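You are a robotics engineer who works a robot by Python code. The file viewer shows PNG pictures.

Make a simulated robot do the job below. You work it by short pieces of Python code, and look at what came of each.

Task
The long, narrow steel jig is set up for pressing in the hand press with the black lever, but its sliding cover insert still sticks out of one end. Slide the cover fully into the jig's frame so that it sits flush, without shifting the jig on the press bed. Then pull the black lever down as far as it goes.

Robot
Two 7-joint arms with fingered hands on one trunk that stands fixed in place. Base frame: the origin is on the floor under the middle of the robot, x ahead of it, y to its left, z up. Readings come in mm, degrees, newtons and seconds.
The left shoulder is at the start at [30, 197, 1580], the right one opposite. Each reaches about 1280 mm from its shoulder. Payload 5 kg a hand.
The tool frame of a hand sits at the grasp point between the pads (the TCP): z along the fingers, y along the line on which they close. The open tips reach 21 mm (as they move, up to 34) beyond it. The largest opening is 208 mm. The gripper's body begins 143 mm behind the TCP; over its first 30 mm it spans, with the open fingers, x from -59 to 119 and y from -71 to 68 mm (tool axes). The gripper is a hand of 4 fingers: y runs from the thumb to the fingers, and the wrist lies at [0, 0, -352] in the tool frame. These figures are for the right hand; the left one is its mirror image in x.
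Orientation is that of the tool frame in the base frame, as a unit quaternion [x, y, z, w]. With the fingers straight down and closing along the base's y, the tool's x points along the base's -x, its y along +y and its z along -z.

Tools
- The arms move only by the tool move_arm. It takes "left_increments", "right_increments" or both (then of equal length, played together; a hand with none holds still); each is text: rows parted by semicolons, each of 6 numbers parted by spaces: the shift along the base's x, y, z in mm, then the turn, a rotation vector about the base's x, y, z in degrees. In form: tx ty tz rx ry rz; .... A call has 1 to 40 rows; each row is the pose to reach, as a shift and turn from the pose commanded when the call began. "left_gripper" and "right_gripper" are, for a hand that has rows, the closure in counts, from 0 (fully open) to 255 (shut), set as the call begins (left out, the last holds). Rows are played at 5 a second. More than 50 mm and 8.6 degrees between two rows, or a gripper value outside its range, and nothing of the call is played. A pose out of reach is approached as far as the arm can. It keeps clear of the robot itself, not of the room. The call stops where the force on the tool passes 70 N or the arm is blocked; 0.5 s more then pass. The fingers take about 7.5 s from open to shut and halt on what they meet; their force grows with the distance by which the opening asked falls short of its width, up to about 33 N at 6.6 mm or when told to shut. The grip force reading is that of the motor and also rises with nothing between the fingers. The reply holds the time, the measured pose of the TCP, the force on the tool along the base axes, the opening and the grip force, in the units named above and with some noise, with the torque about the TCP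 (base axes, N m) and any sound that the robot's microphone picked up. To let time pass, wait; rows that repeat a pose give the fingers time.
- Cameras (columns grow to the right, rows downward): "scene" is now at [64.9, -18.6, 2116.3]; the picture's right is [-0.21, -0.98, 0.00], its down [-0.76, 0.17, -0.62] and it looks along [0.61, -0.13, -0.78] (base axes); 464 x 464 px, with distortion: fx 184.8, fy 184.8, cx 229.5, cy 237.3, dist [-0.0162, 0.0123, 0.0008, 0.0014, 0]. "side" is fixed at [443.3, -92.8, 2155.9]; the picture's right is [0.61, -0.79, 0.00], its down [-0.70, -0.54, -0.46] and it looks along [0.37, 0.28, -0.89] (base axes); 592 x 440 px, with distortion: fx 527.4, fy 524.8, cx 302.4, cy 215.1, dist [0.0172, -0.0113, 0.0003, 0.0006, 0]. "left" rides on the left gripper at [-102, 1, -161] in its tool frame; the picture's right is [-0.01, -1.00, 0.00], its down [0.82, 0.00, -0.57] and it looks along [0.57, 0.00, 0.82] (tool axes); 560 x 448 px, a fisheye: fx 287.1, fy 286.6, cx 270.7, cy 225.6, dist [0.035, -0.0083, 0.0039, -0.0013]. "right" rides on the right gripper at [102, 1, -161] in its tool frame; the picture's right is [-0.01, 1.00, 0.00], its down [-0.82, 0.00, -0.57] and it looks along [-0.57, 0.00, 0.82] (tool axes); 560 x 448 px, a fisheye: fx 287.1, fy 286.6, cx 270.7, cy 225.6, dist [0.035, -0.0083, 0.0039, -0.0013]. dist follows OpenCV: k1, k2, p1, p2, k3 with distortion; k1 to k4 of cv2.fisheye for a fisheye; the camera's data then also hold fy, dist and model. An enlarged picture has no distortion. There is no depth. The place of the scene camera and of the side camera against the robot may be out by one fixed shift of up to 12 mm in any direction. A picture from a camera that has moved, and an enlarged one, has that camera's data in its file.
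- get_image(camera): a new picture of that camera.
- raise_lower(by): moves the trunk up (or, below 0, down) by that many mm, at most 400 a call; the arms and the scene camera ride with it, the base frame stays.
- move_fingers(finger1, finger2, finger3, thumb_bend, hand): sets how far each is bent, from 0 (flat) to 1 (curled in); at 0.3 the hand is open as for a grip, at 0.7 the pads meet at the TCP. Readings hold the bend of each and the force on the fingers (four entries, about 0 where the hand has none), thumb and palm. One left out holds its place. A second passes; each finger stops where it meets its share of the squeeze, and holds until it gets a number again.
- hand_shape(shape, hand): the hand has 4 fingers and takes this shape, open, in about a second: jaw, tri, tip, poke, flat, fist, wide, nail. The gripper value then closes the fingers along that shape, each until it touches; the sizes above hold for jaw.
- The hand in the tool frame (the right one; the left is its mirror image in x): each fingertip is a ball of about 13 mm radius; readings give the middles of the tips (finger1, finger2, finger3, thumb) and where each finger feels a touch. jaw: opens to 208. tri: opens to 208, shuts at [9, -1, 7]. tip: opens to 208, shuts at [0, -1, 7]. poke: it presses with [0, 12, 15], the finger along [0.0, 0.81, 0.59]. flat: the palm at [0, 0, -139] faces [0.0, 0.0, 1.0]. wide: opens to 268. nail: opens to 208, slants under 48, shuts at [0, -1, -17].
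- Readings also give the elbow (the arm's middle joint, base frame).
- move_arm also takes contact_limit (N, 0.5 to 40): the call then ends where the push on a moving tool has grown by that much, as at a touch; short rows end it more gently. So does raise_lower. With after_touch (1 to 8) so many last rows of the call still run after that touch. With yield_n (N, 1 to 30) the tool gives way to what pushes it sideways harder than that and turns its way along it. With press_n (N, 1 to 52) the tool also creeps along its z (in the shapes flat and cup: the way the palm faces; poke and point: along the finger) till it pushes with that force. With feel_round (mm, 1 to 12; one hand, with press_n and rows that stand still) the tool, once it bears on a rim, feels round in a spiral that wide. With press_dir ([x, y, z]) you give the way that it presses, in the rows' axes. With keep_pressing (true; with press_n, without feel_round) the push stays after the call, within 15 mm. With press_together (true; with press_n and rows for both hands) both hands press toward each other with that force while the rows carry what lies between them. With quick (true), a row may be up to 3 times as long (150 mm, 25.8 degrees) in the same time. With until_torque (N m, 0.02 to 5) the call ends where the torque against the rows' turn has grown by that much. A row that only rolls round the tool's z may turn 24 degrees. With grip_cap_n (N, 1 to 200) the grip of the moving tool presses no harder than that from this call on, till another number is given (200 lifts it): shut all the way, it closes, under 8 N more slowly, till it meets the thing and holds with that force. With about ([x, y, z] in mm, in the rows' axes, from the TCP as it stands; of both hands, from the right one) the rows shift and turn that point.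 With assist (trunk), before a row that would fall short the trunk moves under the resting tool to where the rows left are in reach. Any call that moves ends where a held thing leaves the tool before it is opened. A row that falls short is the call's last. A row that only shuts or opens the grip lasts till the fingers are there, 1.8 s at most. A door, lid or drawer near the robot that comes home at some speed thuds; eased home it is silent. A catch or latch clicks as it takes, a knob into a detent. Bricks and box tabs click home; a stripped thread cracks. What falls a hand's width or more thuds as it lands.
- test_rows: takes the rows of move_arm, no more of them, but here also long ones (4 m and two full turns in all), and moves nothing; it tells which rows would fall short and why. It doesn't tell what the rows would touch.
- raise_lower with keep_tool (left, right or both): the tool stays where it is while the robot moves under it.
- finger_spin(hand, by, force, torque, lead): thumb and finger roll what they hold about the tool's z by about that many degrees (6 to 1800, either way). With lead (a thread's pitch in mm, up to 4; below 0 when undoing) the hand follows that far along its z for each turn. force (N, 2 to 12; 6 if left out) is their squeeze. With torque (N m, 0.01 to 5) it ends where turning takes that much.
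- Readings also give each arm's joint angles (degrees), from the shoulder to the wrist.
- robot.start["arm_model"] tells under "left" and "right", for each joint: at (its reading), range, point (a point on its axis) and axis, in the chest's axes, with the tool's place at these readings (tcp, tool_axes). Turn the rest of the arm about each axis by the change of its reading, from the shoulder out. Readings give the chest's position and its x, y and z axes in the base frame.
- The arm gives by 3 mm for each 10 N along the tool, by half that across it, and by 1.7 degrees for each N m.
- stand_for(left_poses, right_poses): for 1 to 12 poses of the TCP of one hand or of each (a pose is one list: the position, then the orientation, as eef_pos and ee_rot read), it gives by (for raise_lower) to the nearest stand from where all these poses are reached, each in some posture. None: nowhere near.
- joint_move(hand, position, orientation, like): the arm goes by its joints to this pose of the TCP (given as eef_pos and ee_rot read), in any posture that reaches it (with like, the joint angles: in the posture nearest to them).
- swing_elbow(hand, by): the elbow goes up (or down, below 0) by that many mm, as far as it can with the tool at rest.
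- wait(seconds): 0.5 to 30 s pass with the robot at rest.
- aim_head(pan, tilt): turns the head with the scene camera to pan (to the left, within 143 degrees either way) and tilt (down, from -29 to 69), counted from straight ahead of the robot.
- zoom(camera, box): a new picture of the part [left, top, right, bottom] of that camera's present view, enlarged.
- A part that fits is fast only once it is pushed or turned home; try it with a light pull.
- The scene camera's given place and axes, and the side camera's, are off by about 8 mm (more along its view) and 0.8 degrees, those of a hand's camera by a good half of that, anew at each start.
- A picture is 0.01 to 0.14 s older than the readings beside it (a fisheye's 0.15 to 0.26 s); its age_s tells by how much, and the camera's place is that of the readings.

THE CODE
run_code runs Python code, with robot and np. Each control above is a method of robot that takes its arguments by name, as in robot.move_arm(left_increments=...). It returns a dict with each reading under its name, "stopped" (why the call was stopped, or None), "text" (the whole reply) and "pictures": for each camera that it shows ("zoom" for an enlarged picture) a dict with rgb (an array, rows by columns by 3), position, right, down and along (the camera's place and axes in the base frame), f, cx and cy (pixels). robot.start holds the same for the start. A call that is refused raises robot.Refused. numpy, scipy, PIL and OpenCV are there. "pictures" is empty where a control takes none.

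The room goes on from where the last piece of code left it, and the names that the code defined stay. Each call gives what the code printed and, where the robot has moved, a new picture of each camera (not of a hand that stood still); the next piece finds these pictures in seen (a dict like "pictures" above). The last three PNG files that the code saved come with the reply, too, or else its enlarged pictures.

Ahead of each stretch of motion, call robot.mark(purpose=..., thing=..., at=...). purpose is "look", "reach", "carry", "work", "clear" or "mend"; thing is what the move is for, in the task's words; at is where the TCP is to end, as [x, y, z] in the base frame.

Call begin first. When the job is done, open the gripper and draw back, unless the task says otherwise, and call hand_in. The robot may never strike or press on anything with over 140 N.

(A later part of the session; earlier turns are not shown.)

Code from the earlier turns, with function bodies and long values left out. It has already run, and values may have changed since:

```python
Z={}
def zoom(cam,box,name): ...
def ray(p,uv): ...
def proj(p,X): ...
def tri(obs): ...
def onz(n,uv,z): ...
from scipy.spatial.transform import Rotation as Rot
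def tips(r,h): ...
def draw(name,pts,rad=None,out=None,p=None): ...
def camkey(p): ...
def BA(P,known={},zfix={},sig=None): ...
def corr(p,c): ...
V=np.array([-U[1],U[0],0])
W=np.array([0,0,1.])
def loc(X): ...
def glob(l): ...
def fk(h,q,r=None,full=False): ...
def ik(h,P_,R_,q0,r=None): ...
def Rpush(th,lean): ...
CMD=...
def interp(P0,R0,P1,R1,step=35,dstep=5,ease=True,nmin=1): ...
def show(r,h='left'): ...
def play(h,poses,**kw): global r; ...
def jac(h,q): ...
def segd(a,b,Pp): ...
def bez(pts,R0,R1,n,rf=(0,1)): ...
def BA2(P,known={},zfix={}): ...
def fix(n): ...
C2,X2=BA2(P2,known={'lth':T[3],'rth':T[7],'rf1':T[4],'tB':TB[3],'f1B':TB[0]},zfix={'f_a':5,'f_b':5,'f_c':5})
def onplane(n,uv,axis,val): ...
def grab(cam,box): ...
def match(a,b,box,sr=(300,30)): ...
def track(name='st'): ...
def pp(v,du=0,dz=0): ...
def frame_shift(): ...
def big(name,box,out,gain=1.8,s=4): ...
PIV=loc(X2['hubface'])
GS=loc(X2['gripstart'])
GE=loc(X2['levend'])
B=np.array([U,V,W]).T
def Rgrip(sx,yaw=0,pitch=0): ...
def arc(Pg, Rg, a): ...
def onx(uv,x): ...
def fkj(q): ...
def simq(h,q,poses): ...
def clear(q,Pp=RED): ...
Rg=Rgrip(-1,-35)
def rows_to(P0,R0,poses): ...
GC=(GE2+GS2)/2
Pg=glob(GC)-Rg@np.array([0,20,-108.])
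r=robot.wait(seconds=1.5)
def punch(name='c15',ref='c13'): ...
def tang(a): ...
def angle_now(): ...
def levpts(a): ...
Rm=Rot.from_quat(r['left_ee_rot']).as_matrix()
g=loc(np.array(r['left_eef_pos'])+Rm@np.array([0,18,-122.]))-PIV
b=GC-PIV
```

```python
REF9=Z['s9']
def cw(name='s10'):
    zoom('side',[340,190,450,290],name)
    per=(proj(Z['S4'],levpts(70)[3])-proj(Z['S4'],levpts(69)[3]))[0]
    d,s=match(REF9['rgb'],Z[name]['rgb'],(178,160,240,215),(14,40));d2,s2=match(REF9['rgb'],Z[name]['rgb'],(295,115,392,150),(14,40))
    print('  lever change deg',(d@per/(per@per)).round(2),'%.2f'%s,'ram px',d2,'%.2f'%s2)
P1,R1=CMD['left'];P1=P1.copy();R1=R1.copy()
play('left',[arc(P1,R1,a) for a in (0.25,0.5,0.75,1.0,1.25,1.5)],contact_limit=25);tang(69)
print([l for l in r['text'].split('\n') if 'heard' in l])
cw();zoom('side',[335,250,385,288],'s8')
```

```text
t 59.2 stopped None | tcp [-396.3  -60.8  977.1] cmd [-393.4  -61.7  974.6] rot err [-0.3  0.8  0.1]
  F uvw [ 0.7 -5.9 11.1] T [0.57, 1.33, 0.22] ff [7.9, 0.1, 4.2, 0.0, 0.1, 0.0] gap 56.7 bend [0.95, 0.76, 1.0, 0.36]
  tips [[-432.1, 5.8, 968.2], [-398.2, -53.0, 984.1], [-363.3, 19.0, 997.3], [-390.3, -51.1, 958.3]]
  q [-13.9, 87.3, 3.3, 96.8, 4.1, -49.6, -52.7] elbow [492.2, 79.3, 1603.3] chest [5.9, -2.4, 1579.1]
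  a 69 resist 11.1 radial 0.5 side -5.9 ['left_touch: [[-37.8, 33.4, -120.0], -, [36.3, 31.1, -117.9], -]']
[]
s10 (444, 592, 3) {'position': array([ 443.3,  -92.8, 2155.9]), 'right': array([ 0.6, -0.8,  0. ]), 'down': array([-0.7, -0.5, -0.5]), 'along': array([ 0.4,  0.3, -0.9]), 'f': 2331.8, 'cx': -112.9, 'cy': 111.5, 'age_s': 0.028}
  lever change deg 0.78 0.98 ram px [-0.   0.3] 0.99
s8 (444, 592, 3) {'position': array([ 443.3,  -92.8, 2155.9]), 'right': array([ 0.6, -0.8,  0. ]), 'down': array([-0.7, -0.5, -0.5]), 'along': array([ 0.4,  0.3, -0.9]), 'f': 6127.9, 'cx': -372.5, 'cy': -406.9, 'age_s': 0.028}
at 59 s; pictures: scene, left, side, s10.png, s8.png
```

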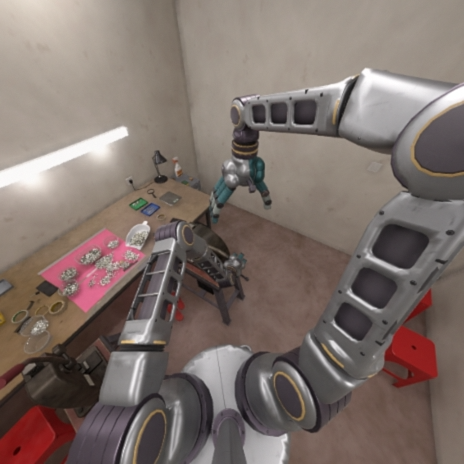

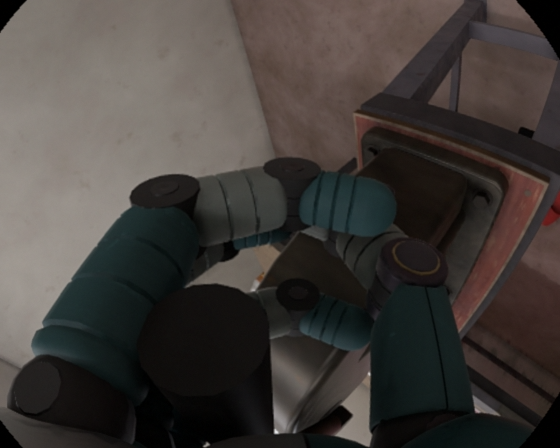

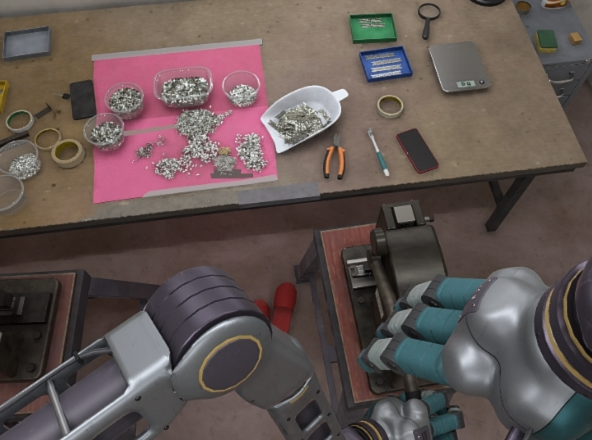

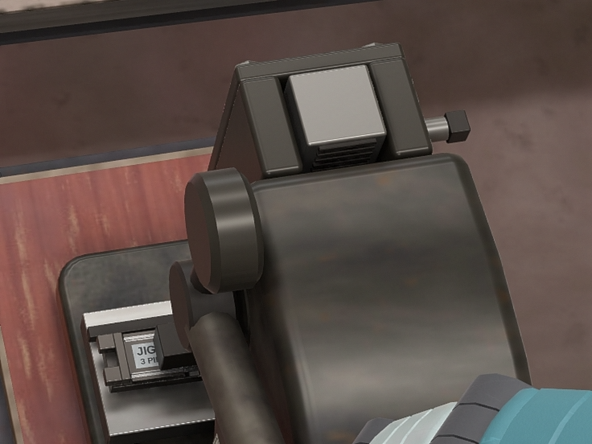

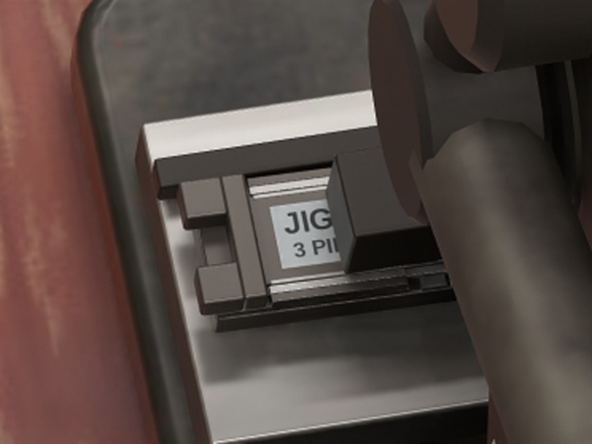

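```python
play('left',[arc(P1,R1,a) for a in (1.8,2.1,2.4,2.7,3.0,3.2)],contact_limit=25);tang(70)
print([l for l in r['text'].split('\n') if 'heard' in l])
cw();zoom('side',[335,250,385,288],'s8')
```

```text
t 60.8 stopped None | tcp [-394.6  -60.4  971.6] cmd [-391.5  -61.7  964.7] rot err [-0.2  1.9  0.1]
  F uvw [-1.3 -7.9 20.2] T [0.79, 2.25, 0.58] ff [16.3, 0.0, 3.3, 0.1, 0.1, 0.0] gap 56.7 bend [0.95, 0.76, 1.0, 0.36]
  tips [[-430.1, 6.4, 963.0], [-396.7, -52.7, 978.7], [-361.9, 20.1, 993.8], [-388.2, -50.5, 953.0]]
  q [-14.8, 87.9, 2.7, 95.9, 5.7, -49.4, -53.8] elbow [493.3, 70.0, 1600.0] chest [5.8, -2.4, 1580.4]
  a 70 resist 20.0 radial 3.0 side -7.9 ['left_touch: [[-37.6, 33.9, -121.8], -, [36.7, 31.1, -119.8], -]']
[]
s10 (444, 592, 3) {'position': array([ 443.3,  -92.8, 2155.9]), 'right': array([ 0.6, -0.8,  0. ]), 'down': array([-0.7, -0.5, -0.5]), 'along': array([ 0.4,  0.3, -0.9]), 'f': 2331.8, 'cx': -112.9, 'cy': 111.5, 'age_s': 0.026}
  lever change deg 1.32 0.97 ram px [-0.3  0.5] 0.99
s8 (444, 592, 3) {'position': array([ 443.3,  -92.8, 2155.9]), 'right': array([ 0.6, -0.8,  0. ]), 'down': array([-0.7, -0.5, -0.5]), 'along': array([ 0.4,  0.3, -0.9]), 'f': 6127.9, 'cx': -372.5, 'cy': -406.9, 'age_s': 0.026}
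at 61 s; pictures: scene, left, side, s10.png, s8.png
```

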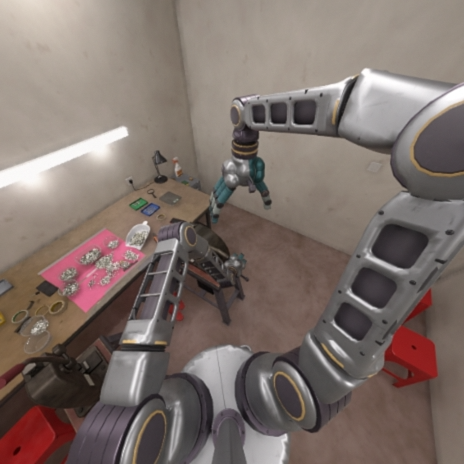

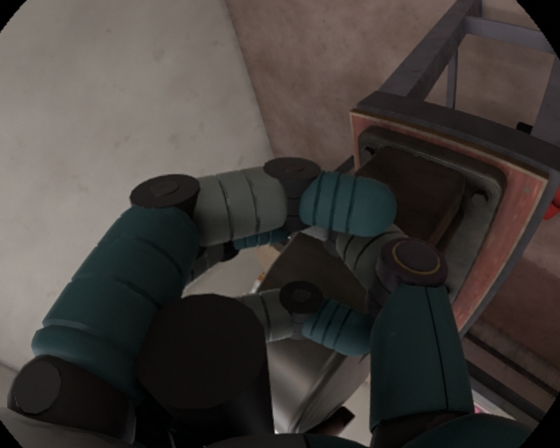

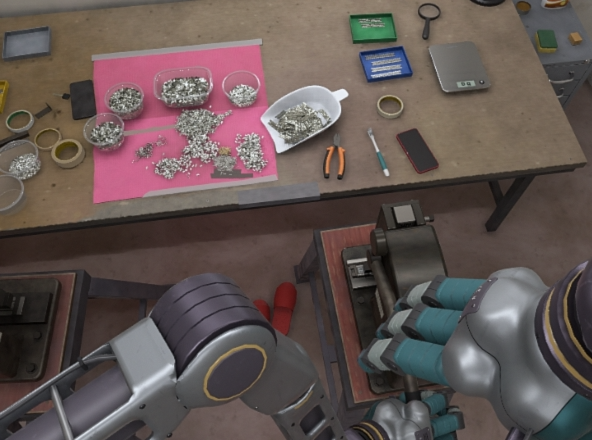

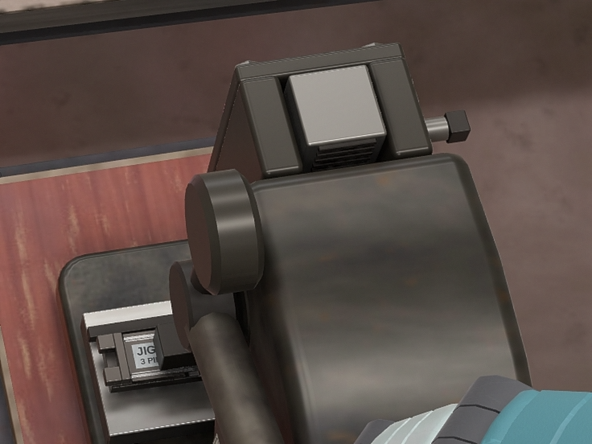

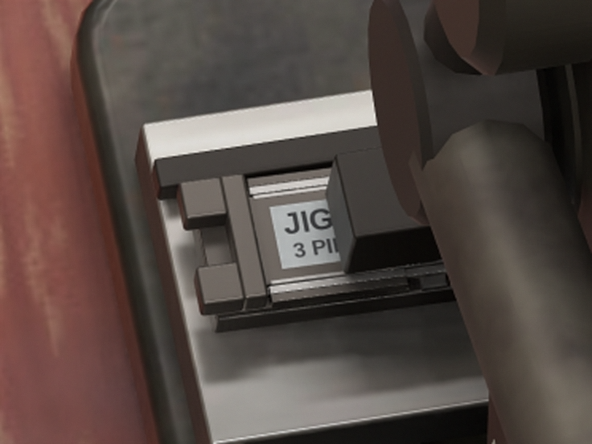

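```python
Pr,Rr=arc(P1,R1,-2.5)
robot.mark(purpose='clear',thing='black lever',at=[float(a) for a in Pr-Rr[:,2]*230])
play('left',[arc(P1,R1,a) for a in (2.5,1.6,0.6,-0.5,-1.6,-2.5)]);tang(68)
print([l for l in r['text'].split('\n') if 'heard' in l])
cw();zoom('side',[335,250,385,288],'s8')
print('tool axes in uvw',np.round(B.T@Rr,2).T.tolist())
for nm,p in [('thumb open',[0,-119,6]),('thumbDIP',[0,-110,-30]),('f3 open',[37,117,8]),('f3 half',[37,56,8]),('thumb half',[0,-59,6])]: print(nm,loc(Pr+Rr@np.array(p)))
```

```text
t 62.4 stopped None | tcp [-399.5  -61.6  997.7] cmd [-396.7  -61.7  997.9] rot err [0.5 0.1 0.7]
  F uvw [ -0.8 -10.5   4.6] T [0.91, 1.14, 0.5] ff [7.9, 0.0, 3.6, 0.1, 0.0, 0.0] gap 56.7 bend [0.95, 0.76, 1.0, 0.36]
  tips [[-436.4, 4.7, 990.8], [-401.2, -53.8, 1004.8], [-366.4, 19.6, 1016.6], [-394.6, -51.8, 978.6]]
  q [-13.3, 84.5, 4.2, 99.0, 3.4, -48.0, -50.7] elbow [495.1, 90.3, 1622.9] chest [7.7, -1.6, 1580.0]
  a 68 resist 4.5 radial 1.3 side -10.5 ['left_touch: [[-37.7, 33.2, -121.0], -, [36.1, 31.7, -117.9], -]']
[]
s10 (444, 592, 3) {'position': array([ 443.3,  -92.8, 2155.9]), 'right': array([ 0.6, -0.8,  0. ]), 'down': array([-0.7, -0.5, -0.5]), 'along': array([ 0.4,  0.3, -0.9]), 'f': 2331.8, 'cx': -112.9, 'cy': 111.5, 'age_s': 0.038}
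  lever change deg -2.57 0.95 ram px [ 0.3 -1.1] 1.00
s8 (444, 592, 3) {'position': array([ 443.3,  -92.8, 2155.9]), 'right': array([ 0.6, -0.8,  0. ]), 'down': array([-0.7, -0.5, -0.5]), 'along': array([ 0.4,  0.3, -0.9]), 'f': 6127.9, 'cx': -372.5, 'cy': -406.9, 'age_s': 0.038}
tool axes in uvw [[0.96, -0.01, 0.26], [-0.21, -0.63, 0.74], [0.16, -0.77, -0.61]]
thumb open [-370.8    9.   905.6]
thumbDIP [-378.5   31.2  934.4]
f3 open [-384.3 -142.4 1089.9]
f3 half [-371.5 -103.7 1044.5]
thumb half [-383.4  -29.   950.3]
at 62 s; pictures: scene, left, side, s10.png, s8.png
```

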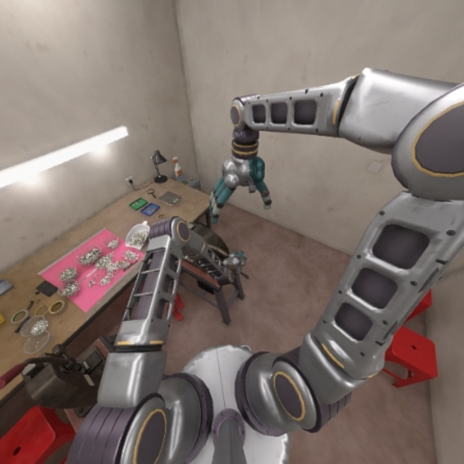

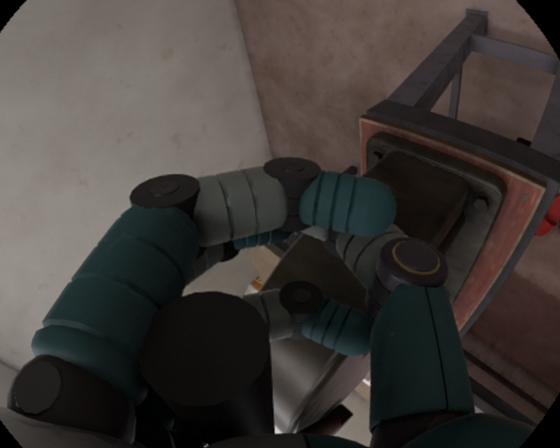

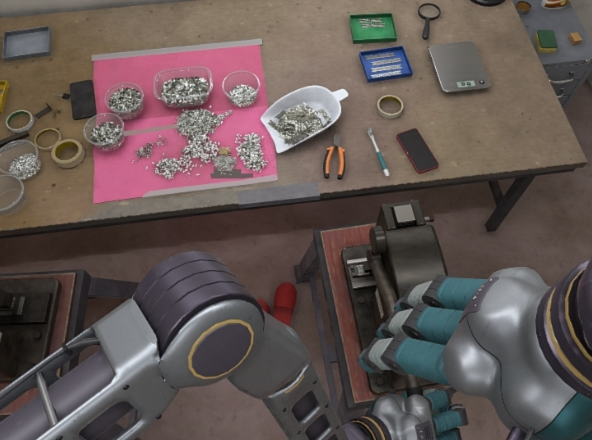

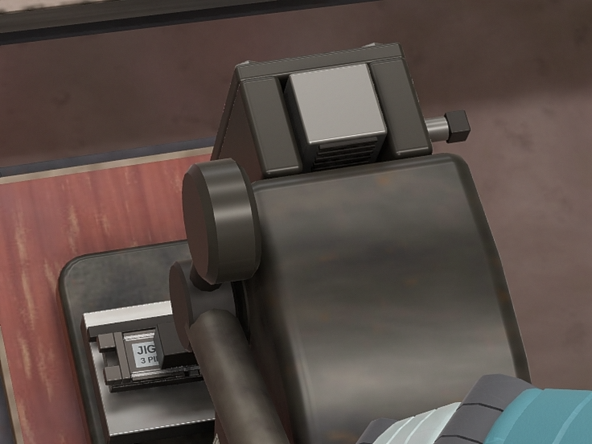

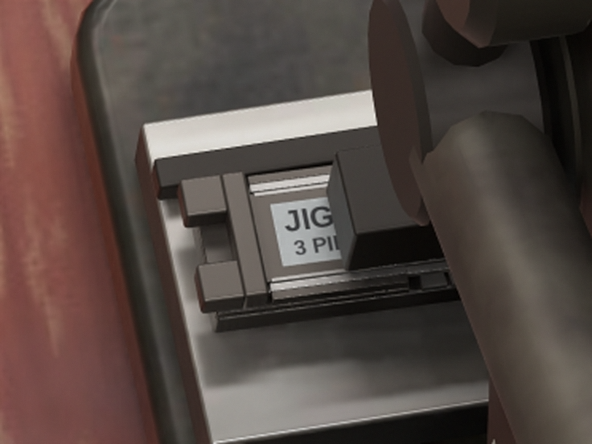

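```python
P2_=P1-V*2.5
robot.mark(purpose='work',thing='black lever',at=[float(a) for a in arc(P2_,R1,-69)[0]])
qq=simq('left',r['left_joint angles'],[arc(P2_,R1,-a) for a in range(4,74,3)]);print([round(clear(a)) for a in qq],qq[-1])
play('left',[arc(P1-V*d,R1,a) for a,d in ((-3.5,1),(-5,2),(-7,2.5),(-9,2.5),(-11,2.5))]);tang(58)
cw()
f=np.array(r['left_contact_force'])
if f[2]>2 and sum(r['left_finger forces'][:3])>2:
    t=np.arange(1,19)/18;t=0.5*t+0.5*(3*t**2-2*t**3)
    play('left',[arc(P2_,R1,-11-54*a) for a in t]+[arc(P2_,R1,-a) for a in (66.2,67.2,68,68.7,69.3,69.9,70.5,71.1,71.7)]);tang(0)
    print([l for l in r['text'].split('\n') if 'heard' in l])
zoom('side',[330,150,490,290],'s7')
```

```text
[478, 476, 473, 470, 466, 461, 456, 449, 441, 433, 423, 412, 400, 388, 376, 365, 355, 346, 338, 331, 325, 321, 318, 316] [ 32.4  76.4  54.5  72.8  -4.3  39.3 -30.1]
t 63.9 stopped None | tcp [-400.5  -63.5 1050.2] cmd [-398.4  -64.2 1048. ] rot err [ 0.2 -0.5  0.4]
  F uvw [-1.5 -5.5  5.2] T [0.58, 0.65, 0.26] ff [5.5, 0.0, 1.7, 0.1, 0.1, 0.0] gap 57.0 bend [0.95, 0.76, 1.0, 0.36]
  tips [[-437.7, 2.9, 1047.8], [-401.1, -55.6, 1057.3], [-364.7, 17.7, 1063.1], [-398.4, -54.0, 1030.4]]
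  q [-8.5, 78.0, 8.5, 102.9, -0.9, -41.4, -46.5] elbow [501.6, 142.3, 1661.6] chest [4.8, -1.4, 1578.3]
  a 58 resist 4.5 radial 3.0 side -5.5 ['left_touch: [[-36.3, 32.6, -120.7], -, [34.9, 30.0, -118.0], -]']
s10 (444, 592, 3) {'position': array([ 443.3,  -92.8, 2155.9]), 'right': array([ 0.6, -0.8,  0. ]), 'down': array([-0.7, -0.5, -0.5]), 'along': array([ 0.4,  0.3, -0.9]), 'f': 2331.8, 'cx': -112.9, 'cy': 111.5, 'age_s': 0.02}
  lever change deg -10.08 0.76 ram px [ 1.8 -4.6] 0.99
t 69.5 stopped stopped in row 27 (left hand): the held thing left the tool; the commanded pose is now the measured one | tcp [-214.8  -59.2 1333.8] cmd [-214.8  -59.2 1333.8] rot err [0. 0. 0.]
  F uvw [ 0.9 -0.1 -0.8] T [-0.08, 0.0, -0.03] ff [0.0, 0.0, 0.0, 0.0, 0.0, 0.0] gap 59.1 bend [0.96, 0.76, 1.0, 0.36]
  tips [[-236.4, 9.6, 1363.6], [-209.1, -51.1, 1337.7], [-187.6, 22.0, 1307.2], [-231.1, -50.3, 1322.0]]
  q [35.9, 76.6, 57.9, 79.6, -10.9, 33.2, -27.3] elbow [434.5, 457.4, 1579.3] chest [7.4, 0.0, 1578.6]
  a 0 resist 0.7 radial -1.0 side -0.1 []
[]
s7 (444, 592, 3) {'position': array([ 443.3,  -92.8, 2155.9]), 'right': array([ 0.6, -0.8,  0. ]), 'down': array([-0.7, -0.5, -0.5]), 'along': array([ 0.4,  0.3, -0.9]), 'f': 1665.4, 'cx': -43.1, 'cy': 206.5, 'age_s': 0.043}
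at 69 s; pictures: scene, left, side, s10.png, s7.png
```

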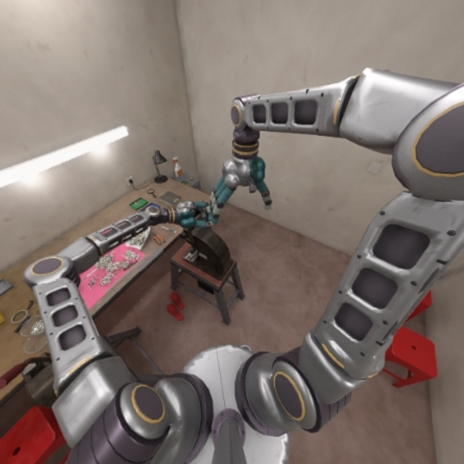

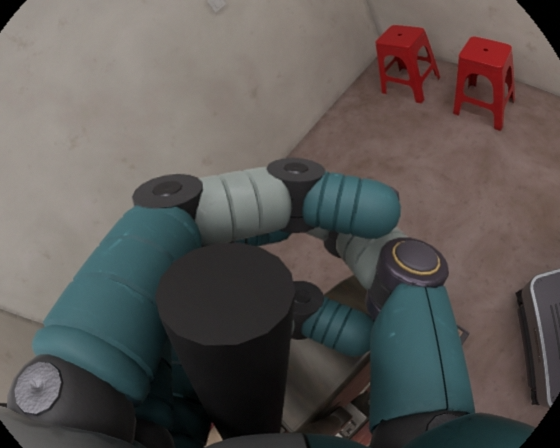

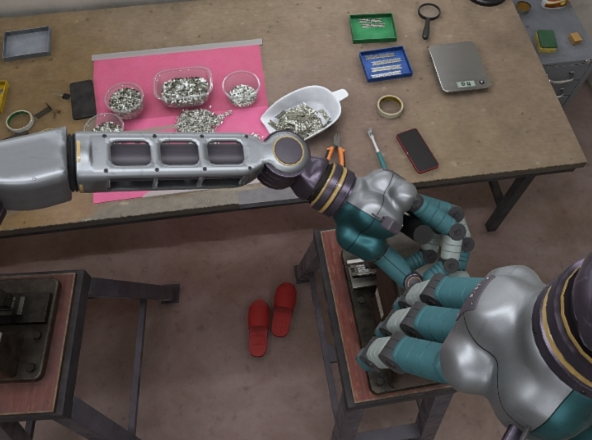

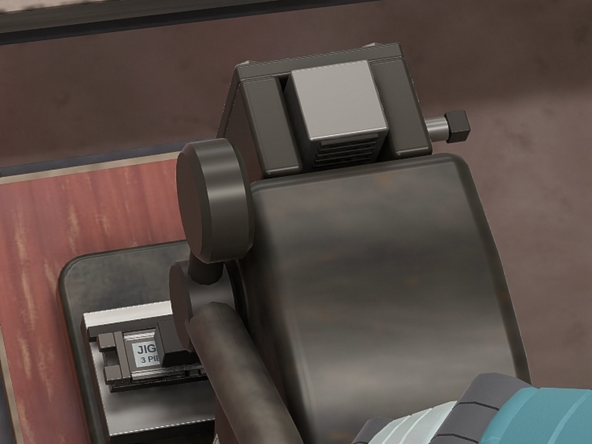

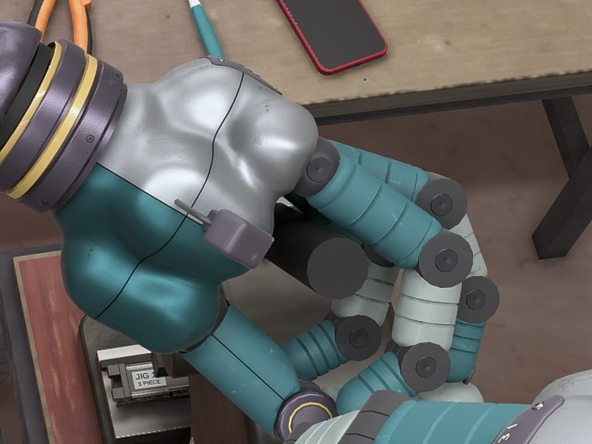

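```python
Pn,Rn=CMD['left'];Pend=Pn-Rn[:,2]*260+np.array([0,0,70.])
pa=bez([Pn,Pn-Rn[:,2]*190,Pend],Rn,Rn,10)
qq=simq('left',r['left_joint angles'],pa);c=[round(clear(a)) for a in qq];print(c)
robot.mark(purpose='clear',thing='black lever',at=[float(a) for a in Pend])
r=robot.hand_shape(shape='jaw',hand='left');show(r)
if min(c)>170 and r['left_finger_gap']>120 and max(r['left_bend'][:3])<0.5:
    play('left',pa,left_gripper=0)
    print([l for l in r['text'].split('\n') if 'heard' in l])
track('st')
zoom('side',[335,250,385,288],'s8');zoom('scene',[176,242,206,272],'c15');zoom('scene',[0,330,110,420],'c16')
```

```text
[290, 280, 270, 261, 255, 253, 254, 258, 263, 267]
t 70.4 stopped None | tcp [-214.7  -59.3 1334.2] cmd [-214.8  -59.2 1333.8] rot err [-0.1 -0.2  0.2]
  F uvw [0.6 0.6 0. ] T [0.01, 0.0, 0.0] ff [0.0, 0.0, 0.0, 0.1, 0.0, 0.0] gap 156.5 bend [0.37, 0.38, 0.39, 0.39]
  tips [[-179.1, -125.4, 1407.7], [-159.0, -123.9, 1376.8], [-138.0, -122.6, 1345.5], [-281.9, -3.7, 1283.1]]
  q [36.1, 76.7, 58.0, 79.8, -10.8, 33.0, -27.4] elbow [434.8, 460.8, 1579.9] chest [7.4, -0.2, 1578.6]
t 73.7 stopped None | tcp [ -88.8  148.5 1496. ] cmd [ -87.5  147.1 1497.8] rot err [-0.2  0.   0. ]
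  F uvw [ 0.5 -0.4 -0.5] T [0.04, -0.01, 0.01] ff [0.1, 0.0, 0.1, 0.1, 0.0, 0.0] gap 206.1 bend [0.3, 0.3, 0.3, 0.31]
  tips [[-40.9, 71.5, 1579.2], [-19.0, 71.6, 1549.1], [3.6, 70.7, 1519.7], [-167.1, 215.3, 1437.1]]
  q [55.4, 59.3, 67.9, 85.3, -4.9, 51.6, -26.2] elbow [299.5, 577.6, 1686.8] chest [6.3, 0.9, 1579.6]
[]
   label moved u,v [-4.75, -127.11] score 0.62
   frameN moved u,v [-0.95, -2.21] score 0.93
   frameF moved u,v [-0.89, -5.79] score 0.80
   bolt moved u,v [-0.0, -0.0] score 0.99
s8 (444, 592, 3) {'position': array([ 443.3,  -92.8, 2155.9]), 'right': array([ 0.6, -0.8,  0. ]), 'down': array([-0.7, -0.5, -0.5]), 'along': array([ 0.4,  0.3, -0.9]), 'f': 6127.9, 'cx': -372.5, 'cy': -406.9, 'age_s': 0.032}
c15 (464, 464, 3) {'position': array([  66.1,  -17.2, 2117.1]), 'right': array([-0.2, -1. ,  0. ]), 'down': array([-0.8,  0.2, -0.6]), 'along': array([ 0.6, -0.1, -0.8]), 'f': 2846.6, 'cx': 826.5, 'cy': -71.7, 'age_s': 0.036}
c16 (464, 464, 3) {'position': array([  66.1,  -17.2, 2117.1]), 'right': array([-0.2, -1. ,  0. ]), 'down': array([-0.8,  0.2, -0.6]), 'along': array([ 0.6, -0.1, -0.8]), 'f': 790.5, 'cx': 976.2, 'cy': -354.2, 'age_s': 0.036}
at 74 s; pictures: scene, left, side, s8.png, c15.png, c16.png
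```

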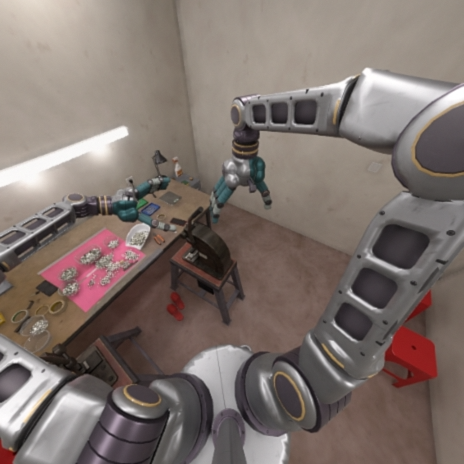

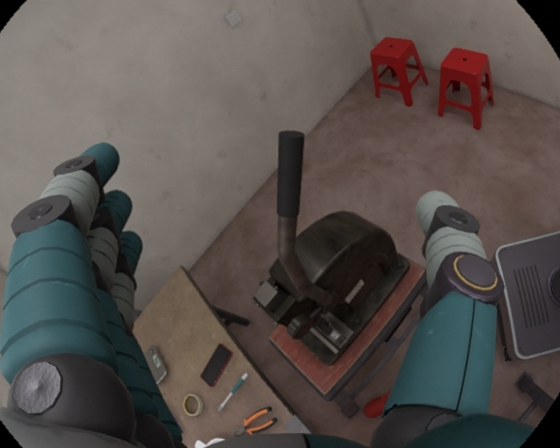

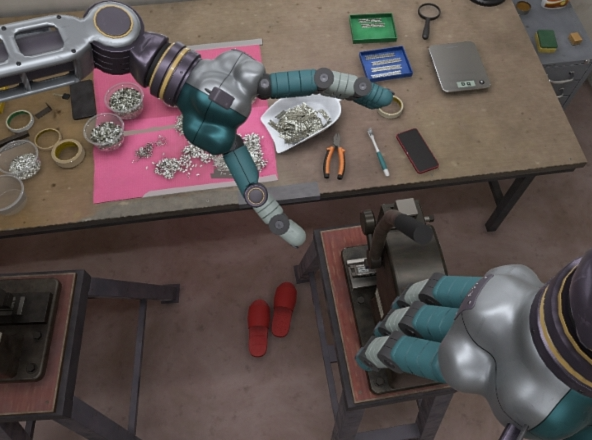

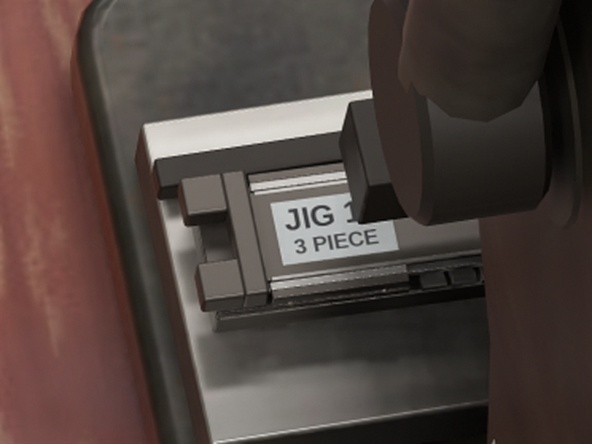

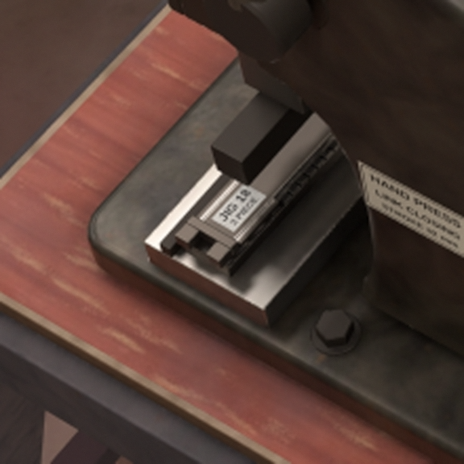

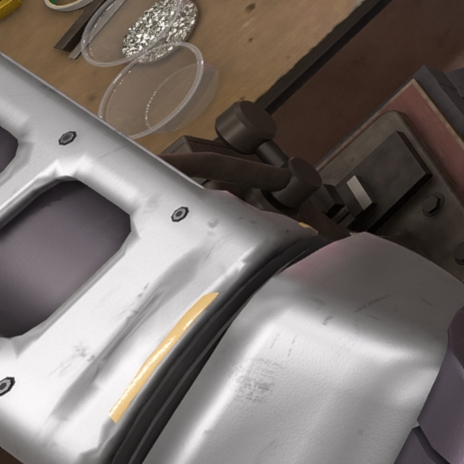

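Request:
hand_in()

```text
Handed in.
```

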